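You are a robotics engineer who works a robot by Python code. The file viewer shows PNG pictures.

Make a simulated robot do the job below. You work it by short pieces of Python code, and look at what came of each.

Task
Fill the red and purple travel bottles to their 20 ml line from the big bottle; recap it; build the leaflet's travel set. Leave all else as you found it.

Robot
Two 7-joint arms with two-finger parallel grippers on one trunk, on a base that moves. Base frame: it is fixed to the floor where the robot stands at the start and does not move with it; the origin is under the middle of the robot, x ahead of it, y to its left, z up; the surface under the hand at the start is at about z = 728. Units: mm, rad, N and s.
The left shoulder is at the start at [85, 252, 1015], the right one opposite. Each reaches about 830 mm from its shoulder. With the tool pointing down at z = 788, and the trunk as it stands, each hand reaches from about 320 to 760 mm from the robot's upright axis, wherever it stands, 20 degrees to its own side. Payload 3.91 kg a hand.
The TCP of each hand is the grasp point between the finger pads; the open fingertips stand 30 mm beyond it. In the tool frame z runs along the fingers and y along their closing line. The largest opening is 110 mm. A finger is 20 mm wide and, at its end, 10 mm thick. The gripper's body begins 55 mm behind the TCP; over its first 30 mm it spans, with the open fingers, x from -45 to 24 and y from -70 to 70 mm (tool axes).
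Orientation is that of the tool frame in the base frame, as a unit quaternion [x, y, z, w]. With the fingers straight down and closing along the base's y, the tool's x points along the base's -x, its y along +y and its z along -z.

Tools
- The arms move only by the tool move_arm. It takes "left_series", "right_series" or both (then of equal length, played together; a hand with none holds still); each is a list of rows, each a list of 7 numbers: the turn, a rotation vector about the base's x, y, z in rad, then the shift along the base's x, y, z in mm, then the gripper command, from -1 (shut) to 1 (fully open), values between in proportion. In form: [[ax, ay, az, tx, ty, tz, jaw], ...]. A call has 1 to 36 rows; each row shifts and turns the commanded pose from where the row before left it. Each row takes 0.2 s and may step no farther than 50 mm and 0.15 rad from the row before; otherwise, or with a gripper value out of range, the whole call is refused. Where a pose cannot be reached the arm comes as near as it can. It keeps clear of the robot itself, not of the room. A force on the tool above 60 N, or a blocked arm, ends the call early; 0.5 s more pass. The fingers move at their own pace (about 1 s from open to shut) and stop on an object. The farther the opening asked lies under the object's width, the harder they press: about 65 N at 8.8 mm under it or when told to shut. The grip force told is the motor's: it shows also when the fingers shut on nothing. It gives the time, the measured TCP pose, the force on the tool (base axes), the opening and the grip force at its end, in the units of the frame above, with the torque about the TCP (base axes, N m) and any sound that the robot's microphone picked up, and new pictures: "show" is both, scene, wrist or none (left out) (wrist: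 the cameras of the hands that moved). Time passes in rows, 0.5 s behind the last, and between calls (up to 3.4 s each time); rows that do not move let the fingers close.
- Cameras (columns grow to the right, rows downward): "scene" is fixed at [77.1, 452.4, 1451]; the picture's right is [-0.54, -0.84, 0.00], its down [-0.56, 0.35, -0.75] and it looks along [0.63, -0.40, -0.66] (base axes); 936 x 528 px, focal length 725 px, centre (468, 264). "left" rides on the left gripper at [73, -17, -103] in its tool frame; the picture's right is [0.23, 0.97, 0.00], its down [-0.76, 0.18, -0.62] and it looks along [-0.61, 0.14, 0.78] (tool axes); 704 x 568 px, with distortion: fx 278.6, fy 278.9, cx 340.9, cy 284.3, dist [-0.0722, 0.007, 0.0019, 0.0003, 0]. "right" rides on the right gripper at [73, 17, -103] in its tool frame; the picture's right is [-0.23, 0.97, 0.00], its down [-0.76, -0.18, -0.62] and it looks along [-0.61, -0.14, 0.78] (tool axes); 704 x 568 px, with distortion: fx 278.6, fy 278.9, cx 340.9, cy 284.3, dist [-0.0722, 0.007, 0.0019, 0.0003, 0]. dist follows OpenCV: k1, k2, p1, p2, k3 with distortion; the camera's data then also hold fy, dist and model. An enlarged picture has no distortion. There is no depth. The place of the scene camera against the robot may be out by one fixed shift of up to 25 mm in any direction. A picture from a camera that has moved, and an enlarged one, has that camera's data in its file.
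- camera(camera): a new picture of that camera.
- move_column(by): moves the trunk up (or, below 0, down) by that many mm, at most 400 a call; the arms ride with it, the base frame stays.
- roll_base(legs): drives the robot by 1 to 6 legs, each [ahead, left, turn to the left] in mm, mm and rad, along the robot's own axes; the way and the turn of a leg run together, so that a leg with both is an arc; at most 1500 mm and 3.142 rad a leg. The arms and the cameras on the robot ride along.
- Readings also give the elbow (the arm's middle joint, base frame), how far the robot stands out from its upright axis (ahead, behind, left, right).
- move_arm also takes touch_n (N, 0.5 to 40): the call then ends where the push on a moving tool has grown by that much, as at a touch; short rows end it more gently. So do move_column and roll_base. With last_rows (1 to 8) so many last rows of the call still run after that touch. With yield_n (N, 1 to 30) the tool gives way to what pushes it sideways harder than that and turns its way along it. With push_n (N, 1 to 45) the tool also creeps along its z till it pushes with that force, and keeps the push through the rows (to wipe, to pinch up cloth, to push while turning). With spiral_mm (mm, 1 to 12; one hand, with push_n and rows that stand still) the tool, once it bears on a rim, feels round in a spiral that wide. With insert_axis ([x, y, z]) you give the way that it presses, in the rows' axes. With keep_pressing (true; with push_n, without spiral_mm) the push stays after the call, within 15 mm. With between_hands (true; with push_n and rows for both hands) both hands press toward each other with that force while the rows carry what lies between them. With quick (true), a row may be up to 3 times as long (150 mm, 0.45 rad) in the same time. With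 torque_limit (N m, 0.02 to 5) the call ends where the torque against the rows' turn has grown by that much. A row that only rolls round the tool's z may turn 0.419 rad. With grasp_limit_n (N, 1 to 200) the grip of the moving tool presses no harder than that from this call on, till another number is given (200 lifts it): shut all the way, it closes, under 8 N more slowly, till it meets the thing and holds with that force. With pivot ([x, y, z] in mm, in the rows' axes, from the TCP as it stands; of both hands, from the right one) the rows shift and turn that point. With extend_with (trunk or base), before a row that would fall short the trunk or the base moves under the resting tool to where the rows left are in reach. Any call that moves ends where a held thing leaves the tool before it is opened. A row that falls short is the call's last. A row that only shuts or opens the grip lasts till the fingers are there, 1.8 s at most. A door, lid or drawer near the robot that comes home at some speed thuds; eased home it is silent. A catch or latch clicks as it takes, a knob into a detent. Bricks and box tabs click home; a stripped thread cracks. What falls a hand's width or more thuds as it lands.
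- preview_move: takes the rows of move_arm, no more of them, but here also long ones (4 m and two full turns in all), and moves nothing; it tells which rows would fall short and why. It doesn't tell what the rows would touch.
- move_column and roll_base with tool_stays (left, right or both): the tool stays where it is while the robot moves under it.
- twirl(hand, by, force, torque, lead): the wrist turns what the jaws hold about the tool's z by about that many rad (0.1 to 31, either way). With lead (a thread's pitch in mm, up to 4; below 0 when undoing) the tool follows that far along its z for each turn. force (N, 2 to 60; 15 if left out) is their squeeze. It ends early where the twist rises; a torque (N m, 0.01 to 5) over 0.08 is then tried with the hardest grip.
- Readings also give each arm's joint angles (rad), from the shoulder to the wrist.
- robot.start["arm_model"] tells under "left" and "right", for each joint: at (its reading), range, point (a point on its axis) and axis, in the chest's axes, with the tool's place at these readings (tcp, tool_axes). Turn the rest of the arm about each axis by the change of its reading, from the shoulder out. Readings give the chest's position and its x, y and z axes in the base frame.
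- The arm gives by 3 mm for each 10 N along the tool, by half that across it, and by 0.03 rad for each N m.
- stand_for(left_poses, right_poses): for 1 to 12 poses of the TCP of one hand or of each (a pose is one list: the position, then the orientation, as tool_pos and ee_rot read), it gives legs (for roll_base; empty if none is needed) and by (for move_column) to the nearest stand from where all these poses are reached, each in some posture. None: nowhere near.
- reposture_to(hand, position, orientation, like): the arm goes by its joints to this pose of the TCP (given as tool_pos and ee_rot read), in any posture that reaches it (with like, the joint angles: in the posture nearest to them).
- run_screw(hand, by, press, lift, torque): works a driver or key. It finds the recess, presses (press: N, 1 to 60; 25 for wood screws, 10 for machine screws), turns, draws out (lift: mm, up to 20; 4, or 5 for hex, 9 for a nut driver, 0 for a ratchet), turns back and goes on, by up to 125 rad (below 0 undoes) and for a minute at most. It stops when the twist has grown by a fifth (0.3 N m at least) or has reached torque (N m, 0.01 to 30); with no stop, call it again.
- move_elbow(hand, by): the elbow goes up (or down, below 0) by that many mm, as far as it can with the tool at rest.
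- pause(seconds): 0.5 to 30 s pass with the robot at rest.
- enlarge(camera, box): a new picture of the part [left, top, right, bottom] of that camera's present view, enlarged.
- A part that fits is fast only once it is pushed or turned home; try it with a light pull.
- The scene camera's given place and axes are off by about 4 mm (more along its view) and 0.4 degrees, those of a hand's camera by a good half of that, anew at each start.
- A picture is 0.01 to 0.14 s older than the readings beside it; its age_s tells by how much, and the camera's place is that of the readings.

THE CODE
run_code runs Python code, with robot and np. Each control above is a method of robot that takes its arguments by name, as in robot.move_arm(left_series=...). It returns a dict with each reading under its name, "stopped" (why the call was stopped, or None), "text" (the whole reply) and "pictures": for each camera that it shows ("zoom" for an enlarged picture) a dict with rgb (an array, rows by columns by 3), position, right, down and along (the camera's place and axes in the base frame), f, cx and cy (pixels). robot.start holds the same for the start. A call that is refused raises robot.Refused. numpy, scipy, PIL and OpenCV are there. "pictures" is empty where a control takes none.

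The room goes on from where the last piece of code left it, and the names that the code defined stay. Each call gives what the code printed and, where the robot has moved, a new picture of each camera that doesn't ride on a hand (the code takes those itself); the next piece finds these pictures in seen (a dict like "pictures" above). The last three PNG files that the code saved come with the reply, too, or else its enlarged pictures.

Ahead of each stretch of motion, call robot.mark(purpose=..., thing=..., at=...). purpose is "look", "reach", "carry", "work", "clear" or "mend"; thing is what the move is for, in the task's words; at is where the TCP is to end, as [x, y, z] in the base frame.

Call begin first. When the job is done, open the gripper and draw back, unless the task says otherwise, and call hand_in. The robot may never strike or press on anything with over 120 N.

Request:
begin()

```text
The code runs in /workdir/runs/start0.
clock: 0.0
left_tool_pos: [320.5, 391.8, 915.7]
left_ee_rot: [0.0, 1.0, 0.0, -0.001]
left_ft_force: [0.1, 0.6, 0.8]
left_ft_torque: [0.02, -0.04, 0.0]
left_opening: 110.1
left_grasp_force: 0.0
left_joint angles: [0.974, 2.025, -0.232, 2.4, 1.979, -1.37, 0.653]
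left_elbow: [61.9, 552.9, 1158.7]
right_tool_pos: [429.8, 33.2, 1025.5]
right_ee_rot: [0.0, 1.0, 0.001, 0.0]
right_ft_force: [0.3, -0.3, -0.1]
right_ft_torque: [-0.04, -0.02, -0.01]
right_opening: 110.1
right_grasp_force: 0.1
right_joint angles: [2.334, 0.056, -1.131, 1.593, 1.751, -2.011, 1.613]
right_elbow: [411.1, -243.6, 1079.2]
trunk travel left (down, up): [-275.0, 239.0]
robot x, y, heading: [0.9, -0.4, -0.005]
stands out: [493.0, 319.0, 635.0, 320.0]
chest position: [68.0, -1.5, 1027.0]
chest axes: [[0.82, 0.0, -0.5723], [0.0, 1.0, 0.0], [0.5723, 0.0, 0.82]]
at 0 s; pictures: scene
```

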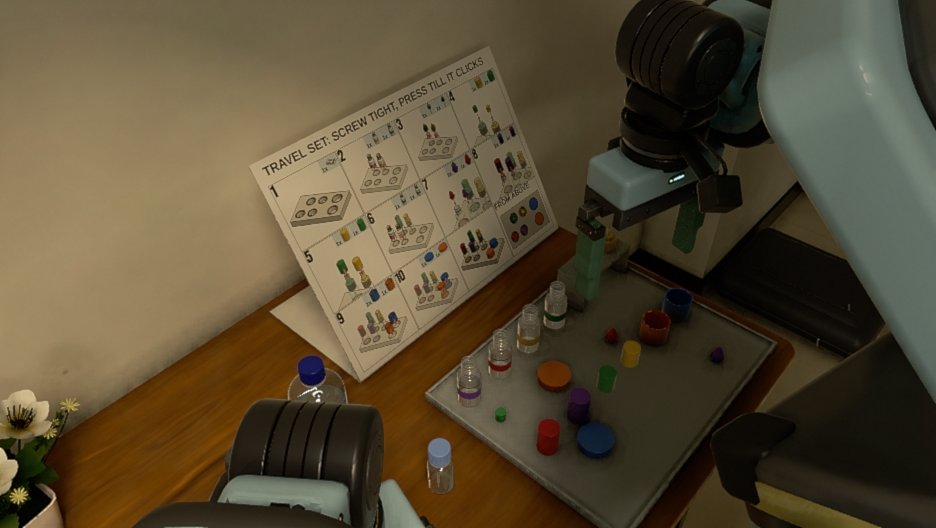

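```python
from PIL import Image
import cv2, json
def save(p,name,scale=1):
    im=Image.fromarray(np.asarray(p['rgb'] if isinstance(p,dict) else p).astype(np.uint8))
    if scale!=1: im=im.resize((int(im.width*scale),int(im.height*scale)),Image.LANCZOS)
    im.save(name)
print(robot.start.keys())
print(robot.start['arm_model'])
r=robot.enlarge(camera='scene',box=[240,35,570,385]); print(r['text']); save(r['pictures']['zoom'],'leaf.png')
print({k:v for k,v in r['pictures']['zoom'].items() if k!='rgb'}, r['pictures']['zoom']['rgb'].shape)
L0=robot.camera(camera='left')['pictures']['left']; save(L0,'l.png',1.5)
R0=robot.camera(camera='right')['pictures']['right']; save(R0,'r.png',1.5)
print({k:v for k,v in L0.items() if k!='rgb'})
```

```text
dict_keys(['stopped', 'text', 'clock', 'left_tool_pos', 'left_ee_rot', 'left_ft_force', 'left_ft_torque', 'left_opening', 'left_grasp_force', 'left_joint angles', 'left_elbow', 'right_tool_pos', 'right_ee_rot', 'right_ft_force', 'right_ft_torque', 'right_opening', 'right_grasp_force', 'right_joint angles', 'right_elbow', 'trunk travel left (down, up)', 'robot x, y, heading', 'stands out', 'chest position', 'chest axes', 'pictures', 'arm_model'])
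{'left': {'at': [0.9732, 2.02406, -0.23283, 2.39965, 1.97885, -1.37061, 0.65188], 'range': [[-1.15192, 2.96706], [-0.40143, 2.56563], [-2.56563, 2.56563], [0.03491, 2.51327], [-2.86234, 2.86234], [-2.00713, 2.00713], [-3.00197, 3.00197]], 'point': [[20.0, 182.0, 0.0], [20.0, 252.0, 0.0], [-16.1, 341.8, 24.6], [-78.9, 554.2, 102.6], [3.6, 516.2, 150.7], [160.9, 392.1, 209.8], [192.3, 392.1, 164.7]], 'axis': [[0.0, -1.0, 0.0], [0.5627, 0.0, 0.8267], [0.362, -0.899, -0.2464], [0.5934, 0.4261, -0.6829], [-0.7527, 0.5945, -0.283], [-0.4974, -0.795, -0.3473], [-0.5725, 0.0, 0.8199]], 'slides': [False, False, False, False, False, False, False], 'tcp': [269.6, 392.1, 54.0], 'tool_axes': [[-0.8199, -0.0002, -0.5725], [-0.0002, 1.0, -0.0001], [0.5725, 0.0, -0.8199]]}, 'right': {'at': [2.33368, 0.05585, -1.13062, 1.59314, 1.75109, -2.0101, 1.61199], 'range': [[-1.15192, 2.96706], [-0.40143, 2.56563], [-2.56563, 2.56563], [0.03491, 2.51327], [-2.86234, 2.86234], [-2.00713, 2.00713], [-3.00197, 3.00197]], 'point': [[20.0, -182.0, 0.0], [20.0, -252.0, 0.0], [92.1, -257.6, 68.9], [252.4, -243.5, 239.9], [247.0, -155.7, 293.0], [189.7, 33.2, 361.4], [221.2, 33.2, 316.3]], 'axis': [[0.0, -1.0, 0.0], [0.6911, 0.0, -0.7228], [0.7217, -0.0559, 0.69], [-0.6424, -0.4254, 0.6375], [-0.274, 0.9043, 0.3274], [0.8193, 0.0412, 0.5719], [0.5724, 0.0, -0.82]], 'slides': [False, False, False, False, False, False, False], 'tcp': [298.5, 33.2, 205.6], 'tool_axes': [[-0.82, 0.0, -0.5724], [0.0, 1.0, 0.0], [0.5724, 0.0, -0.82]]}}
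1.51 times; it has an f, cx and cy of its own
{'position': array([  77.1,  452.4, 1451. ]), 'right': array([-0.536 , -0.8442,  0.    ]), 'down': array([-0.5578,  0.3541, -0.7506]), 'along': array([ 0.6337, -0.4023, -0.6607]), 'f': 1094.2, 'cx': 563.0, 'cy': 345.5, 'age_s': 0.038} (528, 936, 3)
{'position': array([ 246.7,  375.8, 1019.6]), 'right': array([-2.271e-01,  9.739e-01, -4.000e-04]), 'down': array([0.7609, 0.1777, 0.624 ]), 'along': array([ 0.6077,  0.1413, -0.7814]), 'f': 278.6, 'cx': 340.9, 'cy': 284.3, 'fy': 278.9, 'dist': array([-0.0722,  0.007 ,  0.0019,  0.0003,  0.    ]), 'model': 'radial', 'age_s': 0.022}
at 0 s; pictures: leaf.png, l.png, r.png
```

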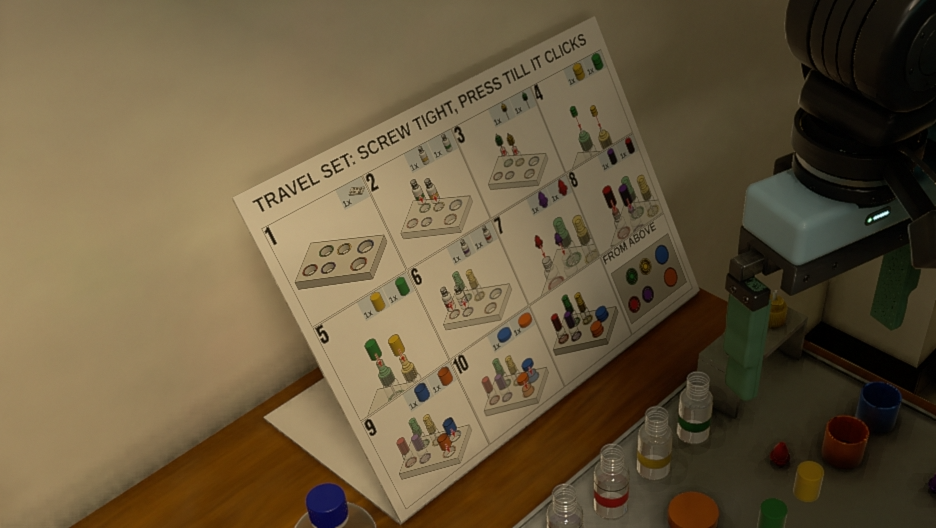

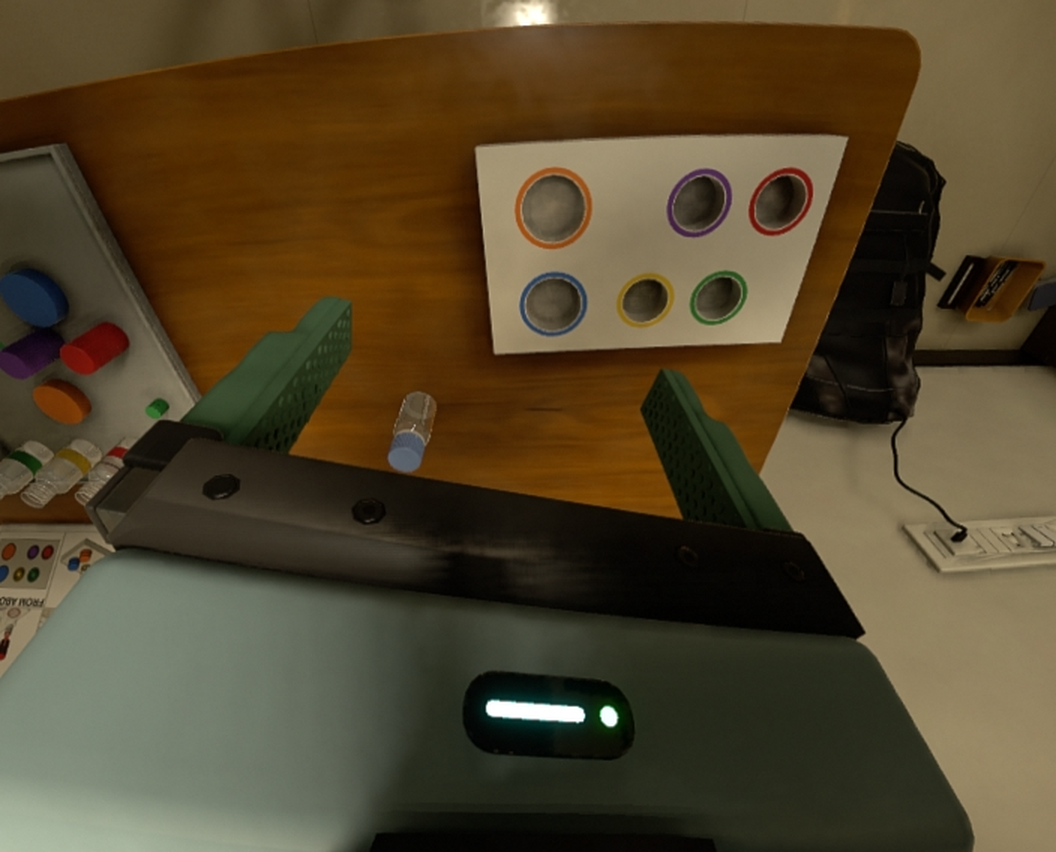

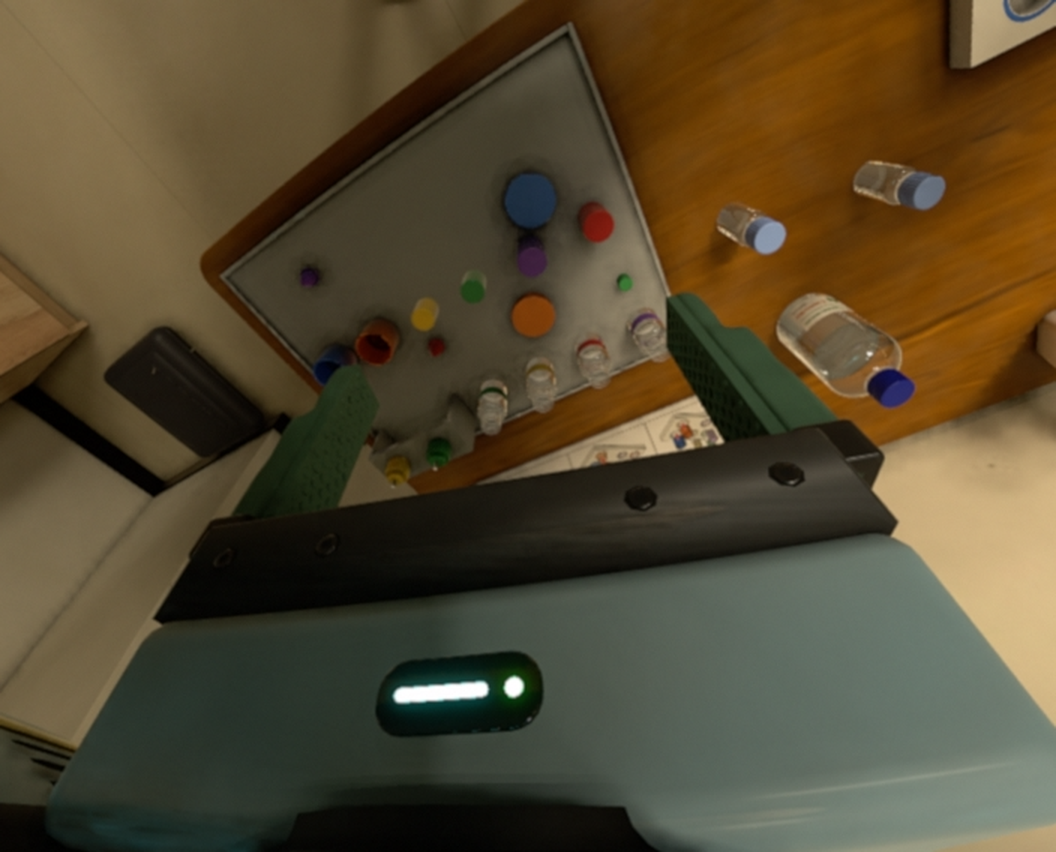

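```python
def zoom(cam,box,name=None,gain=1.0):
    r=robot.enlarge(camera=cam,box=list(map(float,box))); p=r['pictures']['zoom']
    if name:
        save(np.clip(p['rgb'].astype(float)*gain,0,255),name)
    return p
z1=zoom('scene',[260,140,425,233],'a.png',1.5)
z2=zoom('scene',[385,62,550,155],'b.png',1.5)
z3=zoom('scene',[290,210,455,303],'c.png',1.5)
```

```text
at 0 s; pictures: a.png, b.png, c.png
```

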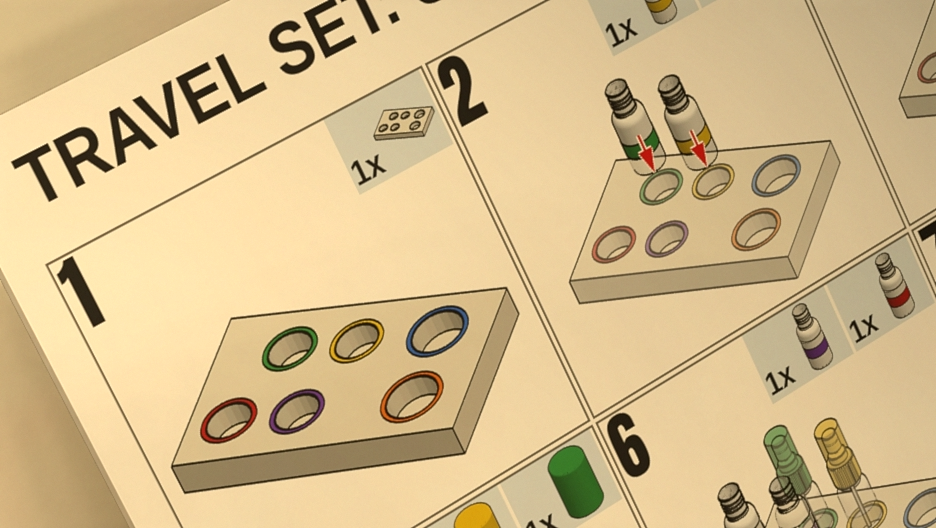

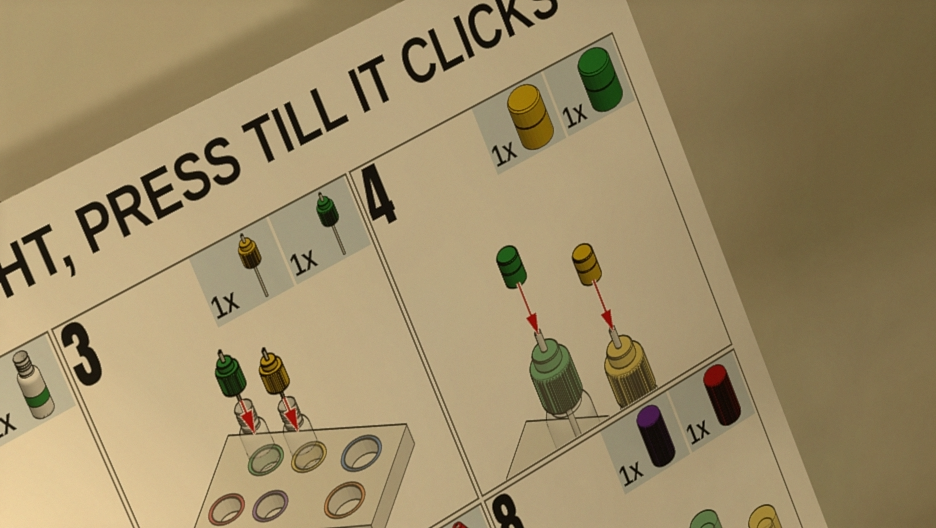

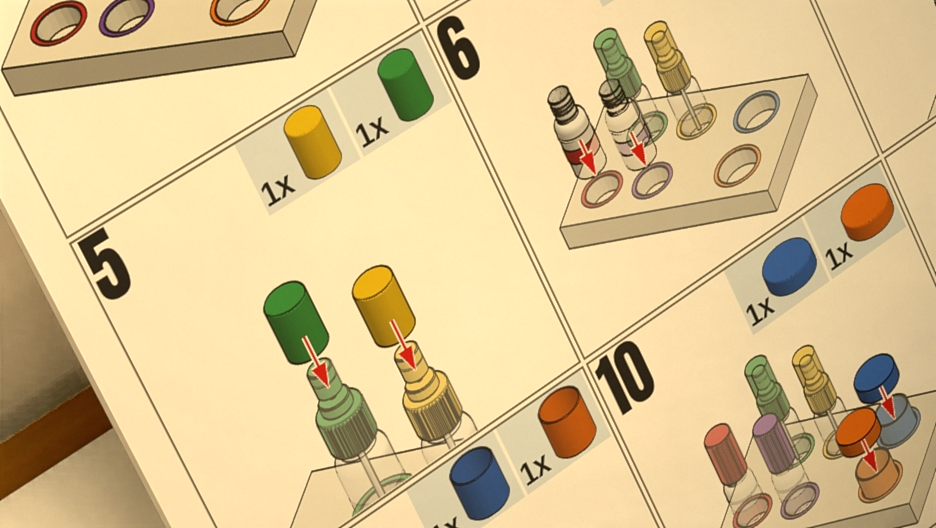

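```python
z1=zoom('scene',[410,120,575,213],'a.png',1.5)
z2=zoom('scene',[410,185,575,278],'b.png',1.5)
z3=zoom('scene',[315,240,520,356],'c.png',1.5)
```

```text
at 0 s; pictures: a.png, b.png, c.png
```

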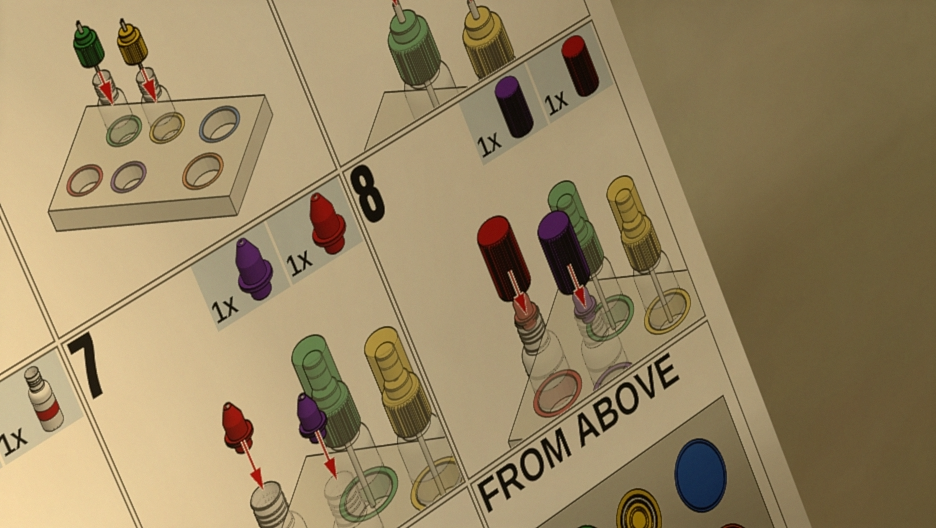

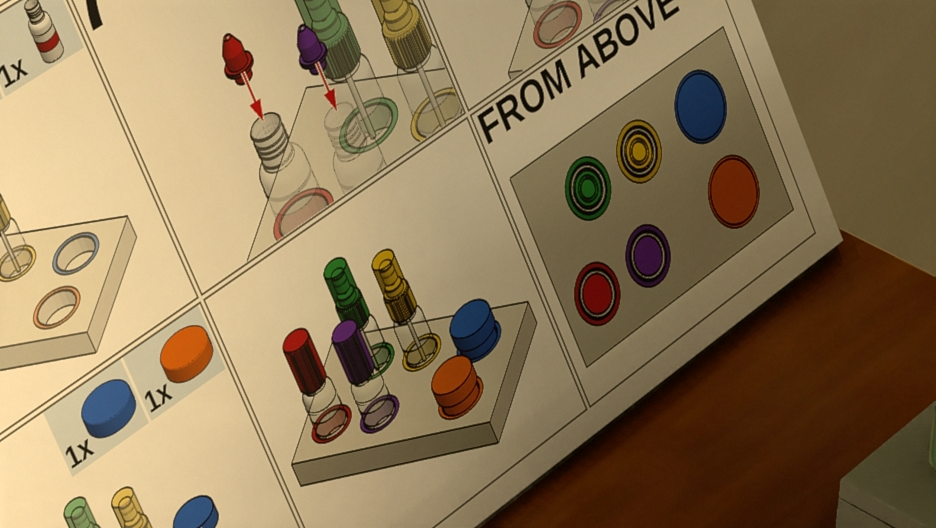

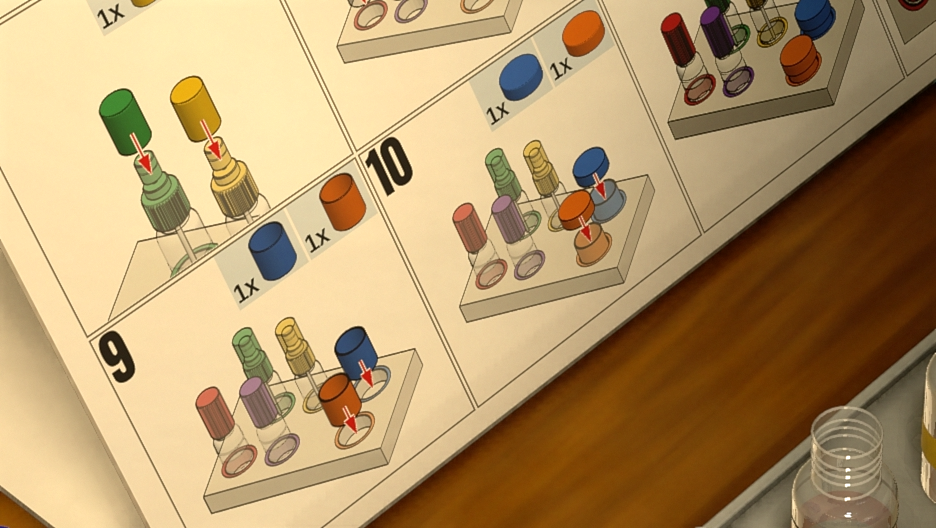

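```python
z1=zoom('scene',[440,270,640,440],'a.png',1.5)
z2=zoom('scene',[560,215,780,400],'b.png',1.5)
z3=zoom('scene',[270,340,480,500],'c.png',1.5)
```

```text
at 0 s; pictures: a.png, b.png, c.png
```

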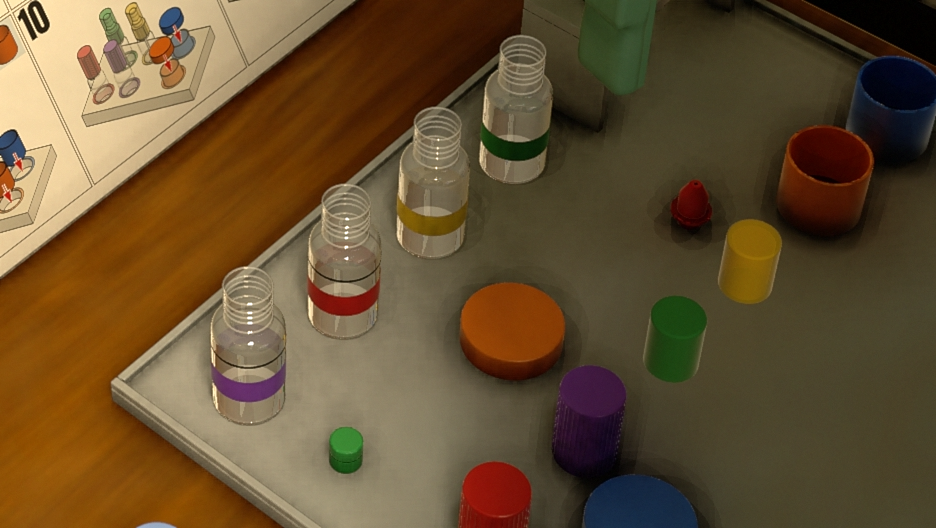

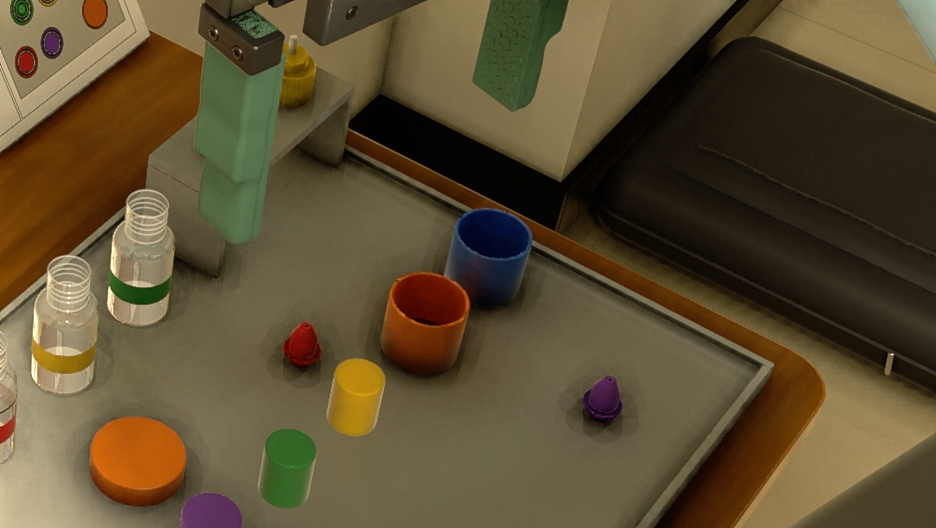

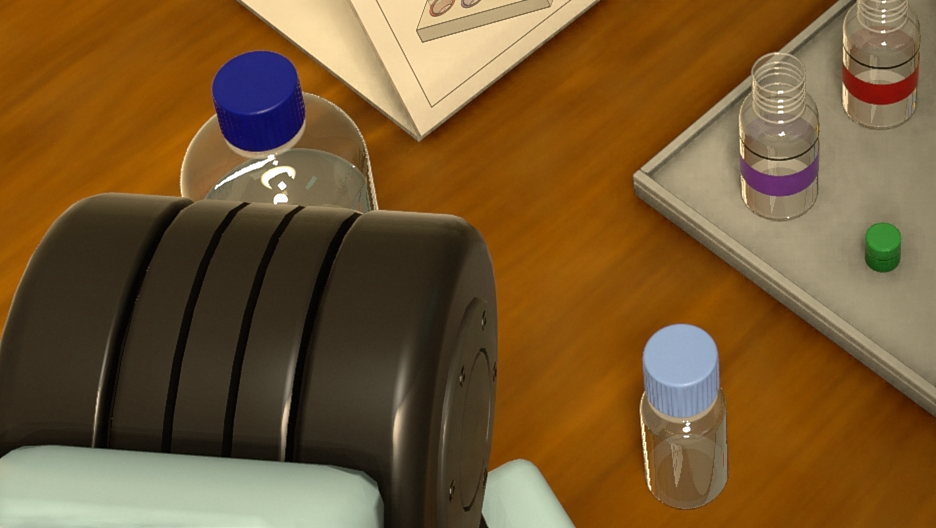

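```python
z1=zoom('right',[190,130,350,330],'a.png',1.5)
z2=zoom('right',[300,100,460,290],'b.png',1.5)
z3=zoom('right',[460,80,650,290],'c.png',1.5)
```

```text
at 0 s; pictures: a.png, b.png, c.png
```

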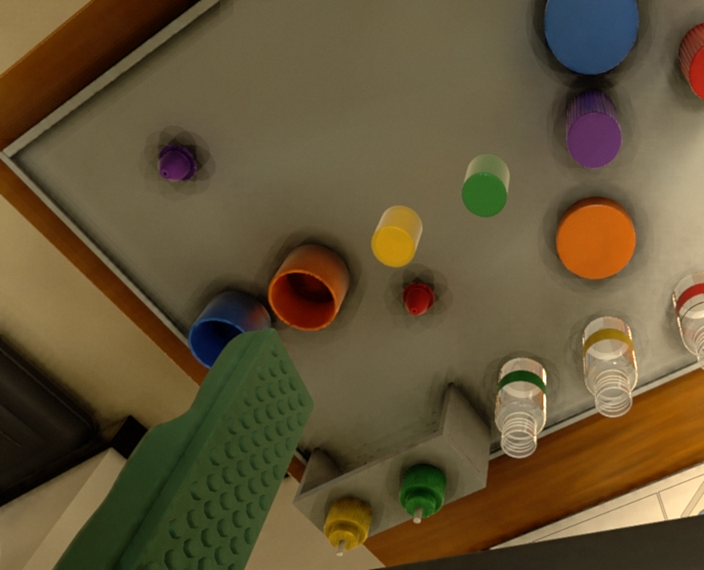

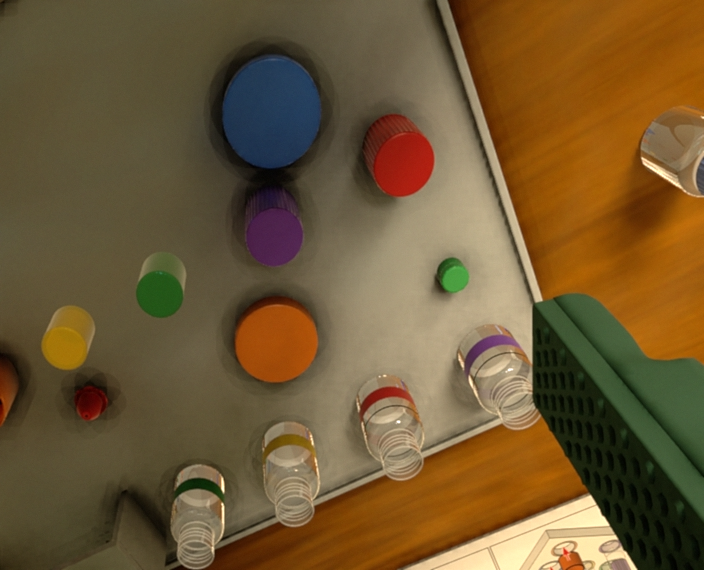

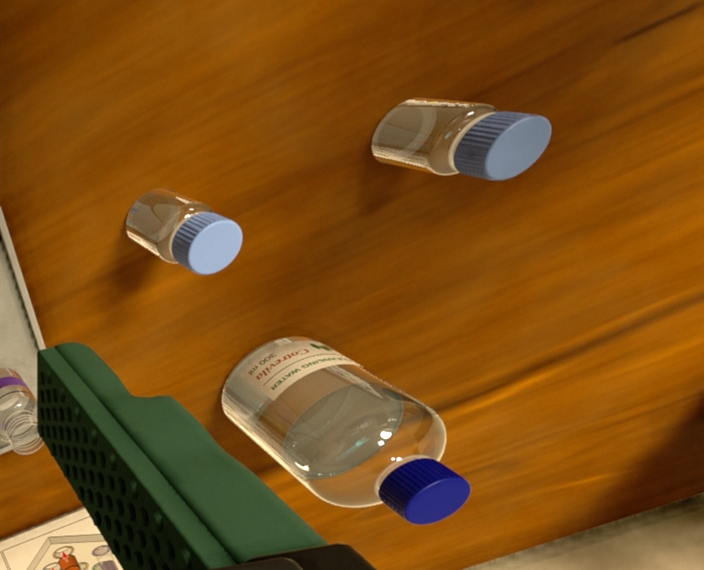

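```python
from scipy.spatial.transform import Rotation as Rot
def ray(p,uv):
    u,v=uv
    if 'dist' in p and p.get('dist') is not None:
        K=np.array([[p['f'],0,p['cx']],[0,p['fy'],p['cy']],[0,0,1]])
        x,y=cv2.undistortPointsIter(np.array([[[u,v]]],float),K,np.array(p['dist']),None,None,(3,50,1e-9))[0,0]
    else:
        x,y=(u-p['cx'])/p['f'],(v-p['cy'])/p['f']
    d=np.array(p['along'])+x*np.array(p['right'])+y*np.array(p['down'])
    return np.array(p['position'],float),d/np.linalg.norm(d)
def onz(p,uv,z):
    o,d=ray(p,uv); return o+d*(z-o[2])/d[2]
def proj(p,P):
    P=np.atleast_2d(np.array(P,float))-np.array(p['position'])
    X=np.stack([P@np.array(p['right']),P@np.array(p['down']),P@np.array(p['along'])],1)
    x=X[:,0]/X[:,2]; y=X[:,1]/X[:,2]
    if p.get('dist') is not None:
        k1,k2,p1,p2,k3=p['dist']; r2=x*x+y*y; s=1+k1*r2+k2*r2*r2+k3*r2**3
        x,y=x*s+2*p1*x*y+p2*(r2+2*x*x), y*s+p1*(r2+2*y*y)+2*p2*x*y
        return np.stack([p['f']*x+p['cx'],p['fy']*y+p['cy']],1)
    return np.stack([p['f']*x+p['cx'],p['f']*y+p['cy']],1)
def tri(*pairs):
    A=np.zeros((3,3)); b=np.zeros(3); rs=[]
    for p,uv in pairs:
        o,d=ray(p,uv); M=np.eye(3)-np.outer(d,d); A+=M; b+=M@o; rs.append((o,M))
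    X=np.linalg.solve(A,b)
    return X,[round(float(np.linalg.norm(M@(X-o))),2) for o,M in rs]
np.set_printoptions(precision=1,suppress=True,linewidth=150)
z1=zoom('right',[200,200,280,270],'a.png',2)
z2=zoom('scene',[550,215,706,335],'b.png',2)
z3=zoom('left',[0,80,150,350],'c.png',1.7)
```

```text
at 0 s; pictures: a.png, b.png, c.png
```

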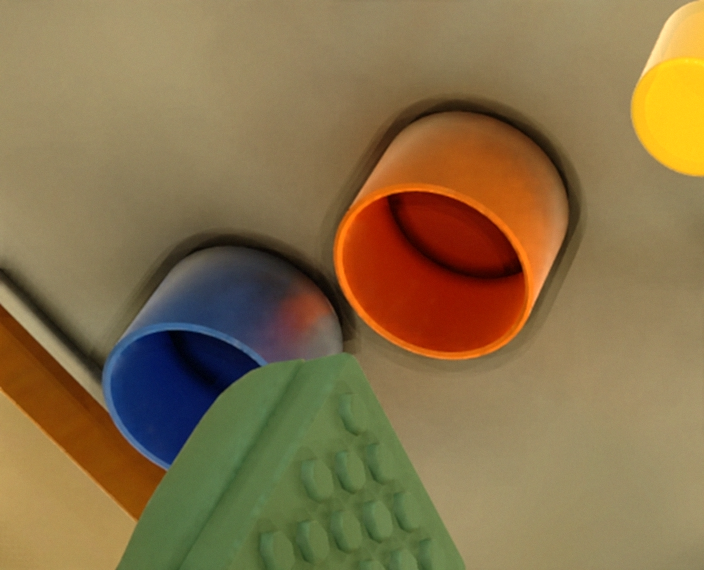

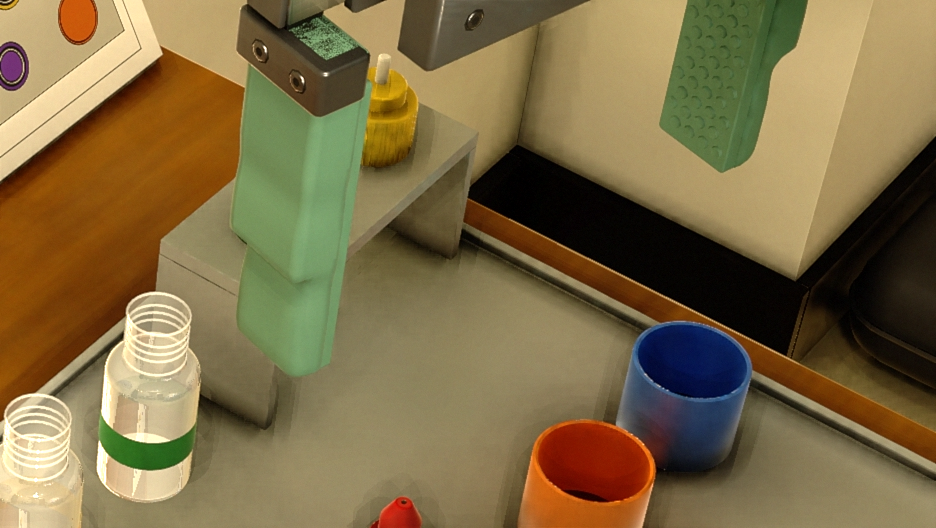

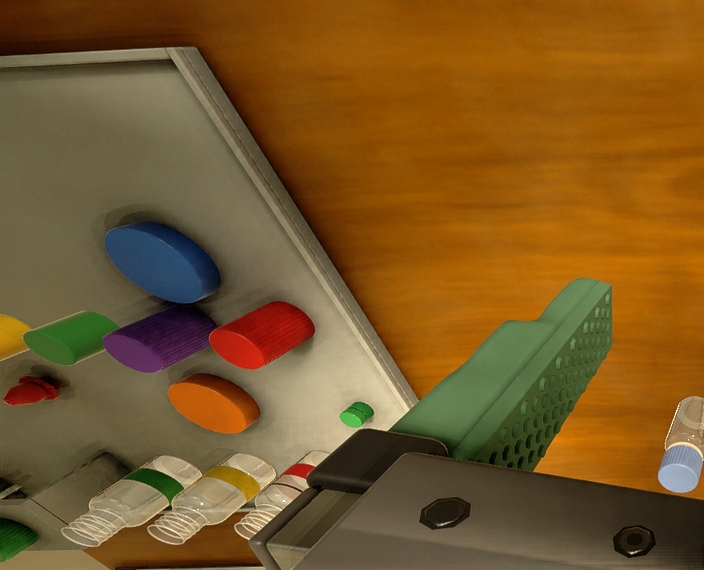

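```python
z1=zoom('right',[265,165,340,245],'a.png',1.4)
z2=zoom('scene',[545,315,701,403],'b.png',1.5)
z3=zoom('right',[235,250,335,335],'c.png',2.2)
```

```text
at 0 s; pictures: a.png, b.png, c.png
```

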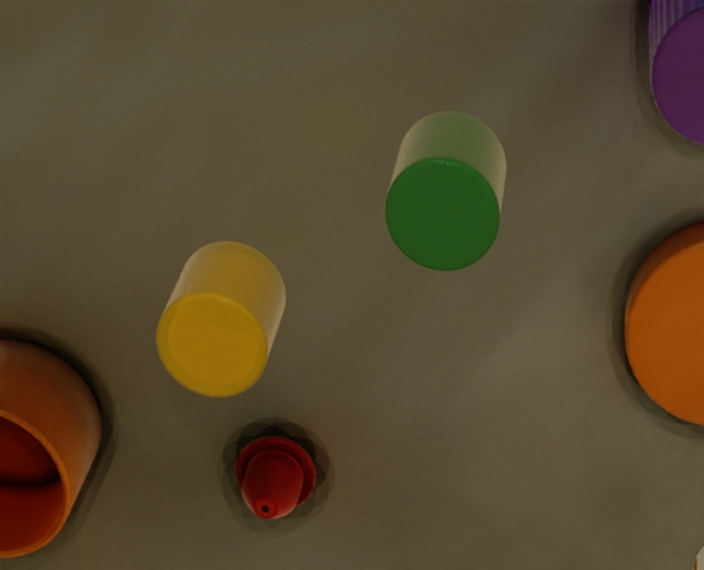

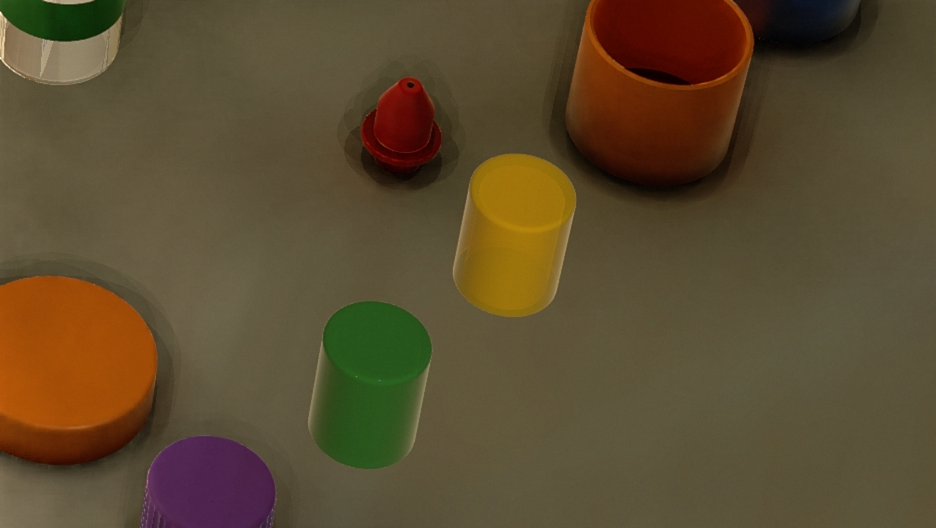

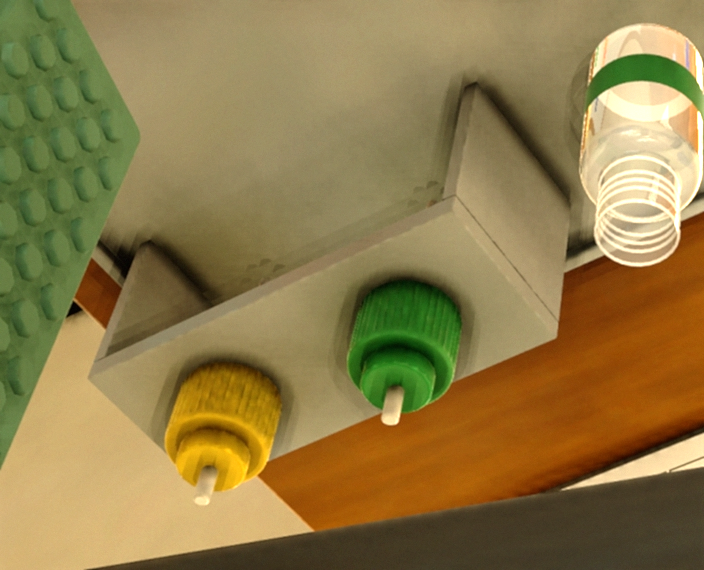

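```python
S0=robot.camera(camera='scene')['pictures']['scene']
def ortho(p,z,x0=180,x1=800,y0=-250,y1=600,s=1.3,gain=1.6,grid=50):
    xs=np.arange(x1,x0,-1/s); ys=np.arange(y1,y0,-1/s)
    X,Y=np.meshgrid(xs,ys,indexing='ij')
    P=np.stack([X.ravel(),Y.ravel(),np.full(X.size,z)],1)
    uv=proj(p,P).reshape(X.shape+(2,)).astype(np.float32)
    dep=((P-p['position'])@p['along']).reshape(X.shape)
    rr=(np.linalg.norm(P-p['position'],axis=1).reshape(X.shape))
    im=cv2.remap(np.asarray(p['rgb']),uv[...,0],uv[...,1],cv2.INTER_CUBIC)
    im=np.clip(im*gain,0,255).astype(np.uint8); im[dep/rr<0.4]=0
    if grid:
      for x in range(int(np.ceil(x0/grid)*grid),int(x1),grid):
        r=int((x1-x)*s); im[r,::4]=255; cv2.putText(im,str(x),(2,r-2),0,0.4,(255,255,0),1)
      for y in range(int(np.ceil(y0/grid)*grid),int(y1),grid):
        c=int((y1-y)*s)
        if c<im.shape[1]: im[::4,c]=255; cv2.putText(im,str(y),(c+2,12),0,0.4,(255,255,0),1)
    return im
save(ortho(S0,730),'a.png'); save(ortho(R0,730),'b.png'); save(ortho(L0,730),'c.png')
```

```text
at 0 s; pictures: a.png, b.png, c.png
```

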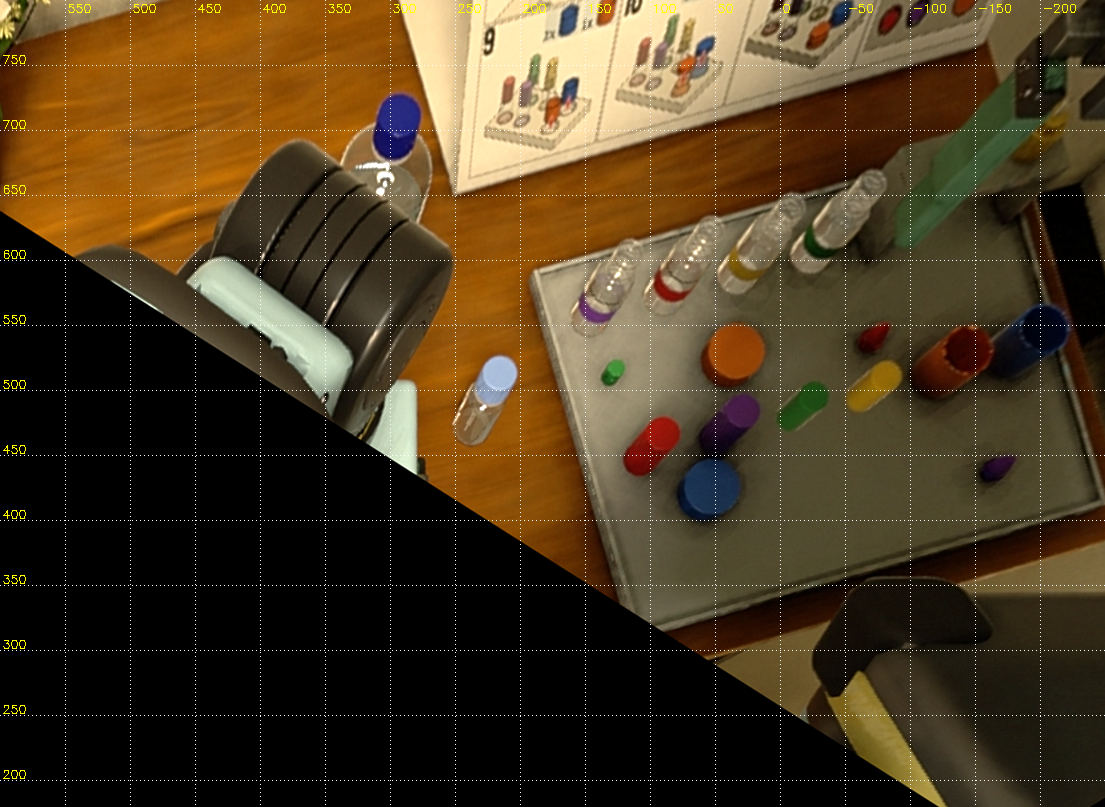

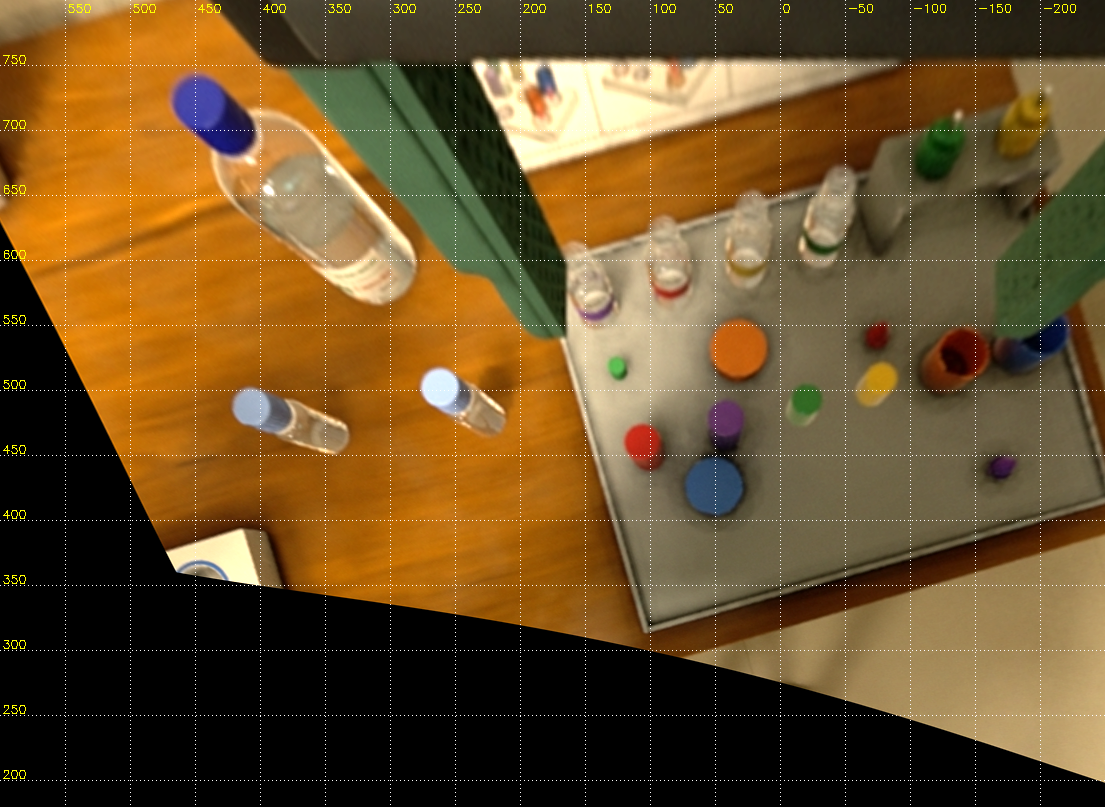

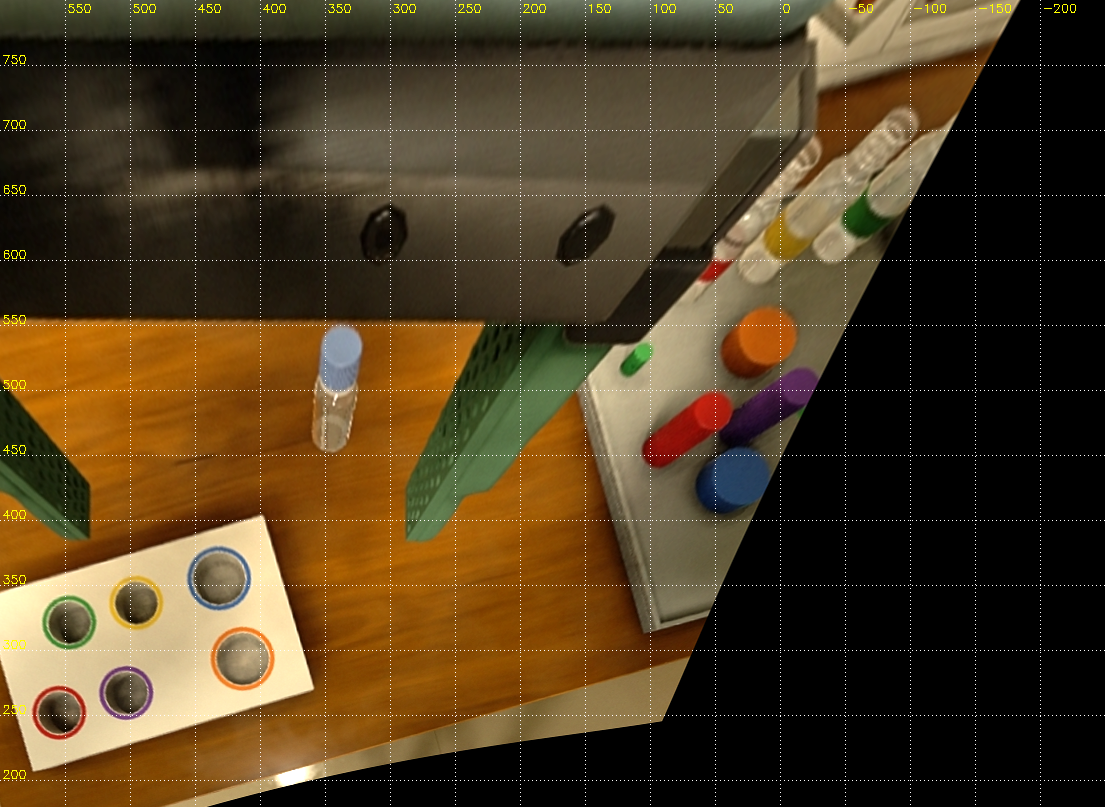

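```python
zH=zoom('left',[305,70,575,250],'a.png',1.3)
z2=zoom('left',[430,100,550,225],'b.png',1.4)
zB=zoom('scene',[410,322,566,410],'c.png',1.4)
```

```text
at 0 s; pictures: a.png, b.png, c.png
```

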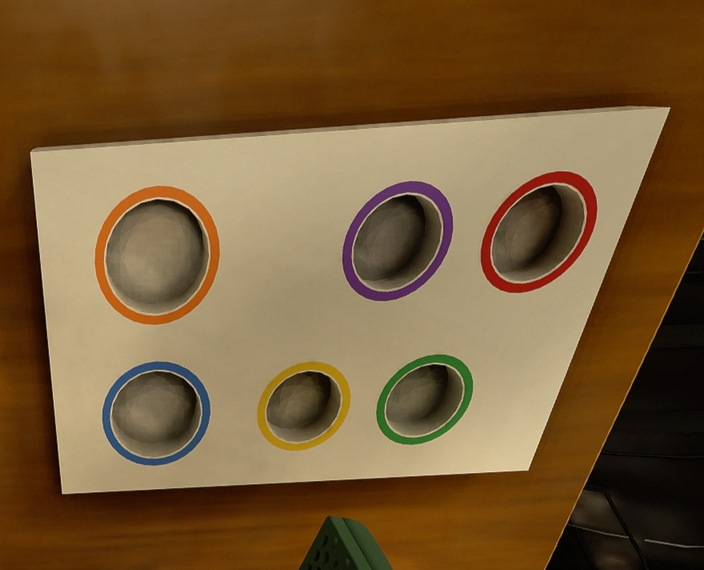

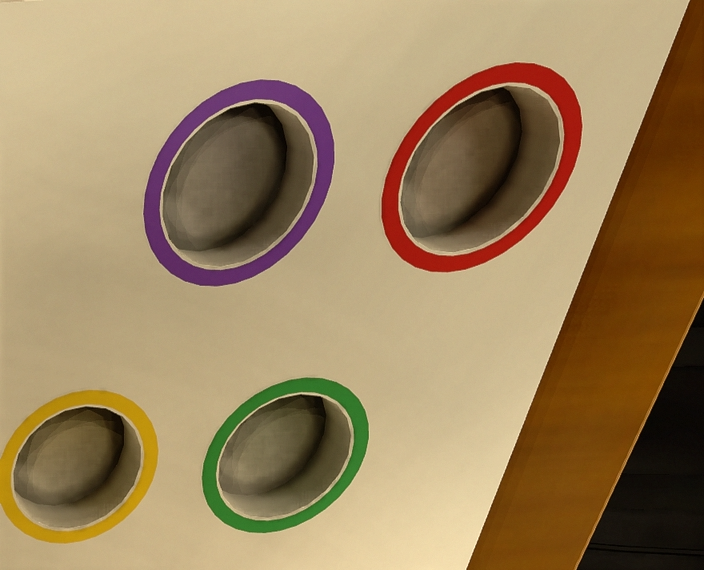

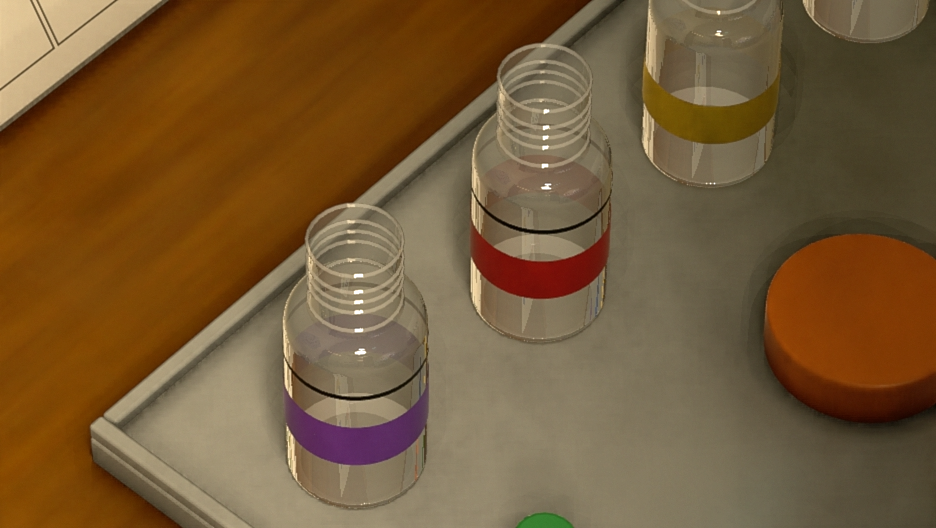

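```python
sA=zoom('scene',[440,270,640,440]); sB=zoom('scene',[560,215,780,400]); sC=zoom('scene',[270,340,480,500])
rA=zoom('right',[190,130,350,330]); rB=zoom('right',[300,100,460,290]); rC=zoom('right',[460,80,650,290])
lA=zoom('left',[0,80,150,350])
pts={
'b_purple_top':[(sA,(248,286)),(rB,(519,410))],
'b_red_top':[(sA,(346,202)),(rB,(403,462))],
'b_yel_top':[(sA,(438,124)),(rB,(295,510)),(lA,(167,535))],
'b_grn_top':[(sA,(523,51)),(rB,(196,555)),(lA,(81,538))],
'lid_or':[(sA,(513,322)),(rB,(276,343)),(lA,(209,405))],
'cap_pu':[(sA,(592,391)),(rB,(274,237)),(lA,(134,351))],
'cap_red':[(sA,(497,489)),(rB,(403,166)),(lA,(240,346))],
'oc_grn':[(sA,(679,317)),(rB,(160,294)),(lA,(52,346))],
'oc_yel':[(sA,(753,241)),(rB,(66,347))],
'btn_grn':[(sA,(347,440)),(rB,(453,277)),(lA,(352,417))],
'dr_red':[(sA,(695,184)),(rA,(416,312))],
'dr_pu':[(sB,(609,380)),(rA,(167,175))],
'jar_or':[(sB,(429,299)),(rA,(303,300))],
'pump_y':[(sB,(294,38)),(rA,(339,553))],
'big_cap':[(sC,(256,85)),(rC,(438,499))],
'dec1':[(sC,(681,352)),(rC,(214,248))],
}
for k,v in pts.items():
    X,e=tri(*v); print(k,X,e)
    if len(v)==3: print('     R+L only',tri(v[1],v[2]))
print('dec2',tri((rC,(518,148)),(lA,(680,472))))
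print('holder corner',tri((R0,(971/1.5,66/1.5)),(L0,(494/1.5,353/1.5))))
```

```text
b_purple_top [565.7 141.8 786. ] [1.88, 1.88]
b_red_top [582.   84.7 786.4] [2.04, 2.04]
b_yel_top [587.5  30.7 802. ] [6.15, 3.36, 3.26]
     R+L only (array([588.1,  27.9, 804.1]), [0.31, 0.31])
b_grn_top [602.5 -24.4 803.3] [6.03, 3.75, 2.72]
     R+L only (array([603.8, -27.5, 804.8]), [0.64, 0.64])
lid_or [524.   35.2 743.4] [5.76, 3.1, 3.7]
     R+L only (array([524.2,  32.9, 746.1]), [1.37, 1.37])
cap_pu [465.   45.3 769.1] [5.88, 2.93, 3.79]
     R+L only (array([465.3,  42.9, 771.9]), [0.91, 0.91])
cap_red [449.3 102.7 767.5] [5.71, 2.72, 4.07]
     R+L only (array([449.7, 100.3, 770.7]), [1.14, 1.14])
oc_grn [480.7 -12.2 759.8] [5.35, 3.11, 3.14]
     R+L only (array([481.3, -14.3, 762. ]), [1.22, 1.22])
oc_yel [505.5 -73.8 738.5] [0.83, 0.83]
btn_grn [511.8 125.2 743.2] [6.09, 2.36, 4.28]
     R+L only (array([511.6, 122.6, 746.6]), [0.24, 0.24])
dr_red [547.3 -77.6 735.1] [1.79, 1.79]
dr_pu [ 445.6 -177.   731.5] [0.32, 0.32]
jar_or [ 524.5 -135.5  740.1] [0.46, 0.46]
pump_y [ 659.  -155.8  803.8] [3.05, 3.05]
big_cap [601.8 320.3 856.6] [2.64, 2.64]
dec1 [482.2 232.7 783.9] [1.27, 1.27]
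dec2 (array([465.4, 347.9, 795.6]), [1.0, 1.0])
holder corner (array([391.9, 396.4, 750.2]), [0.83, 0.83])
at 0 s; pictures: 031_zoom.png, 032_zoom.png, 033_zoom.png
```

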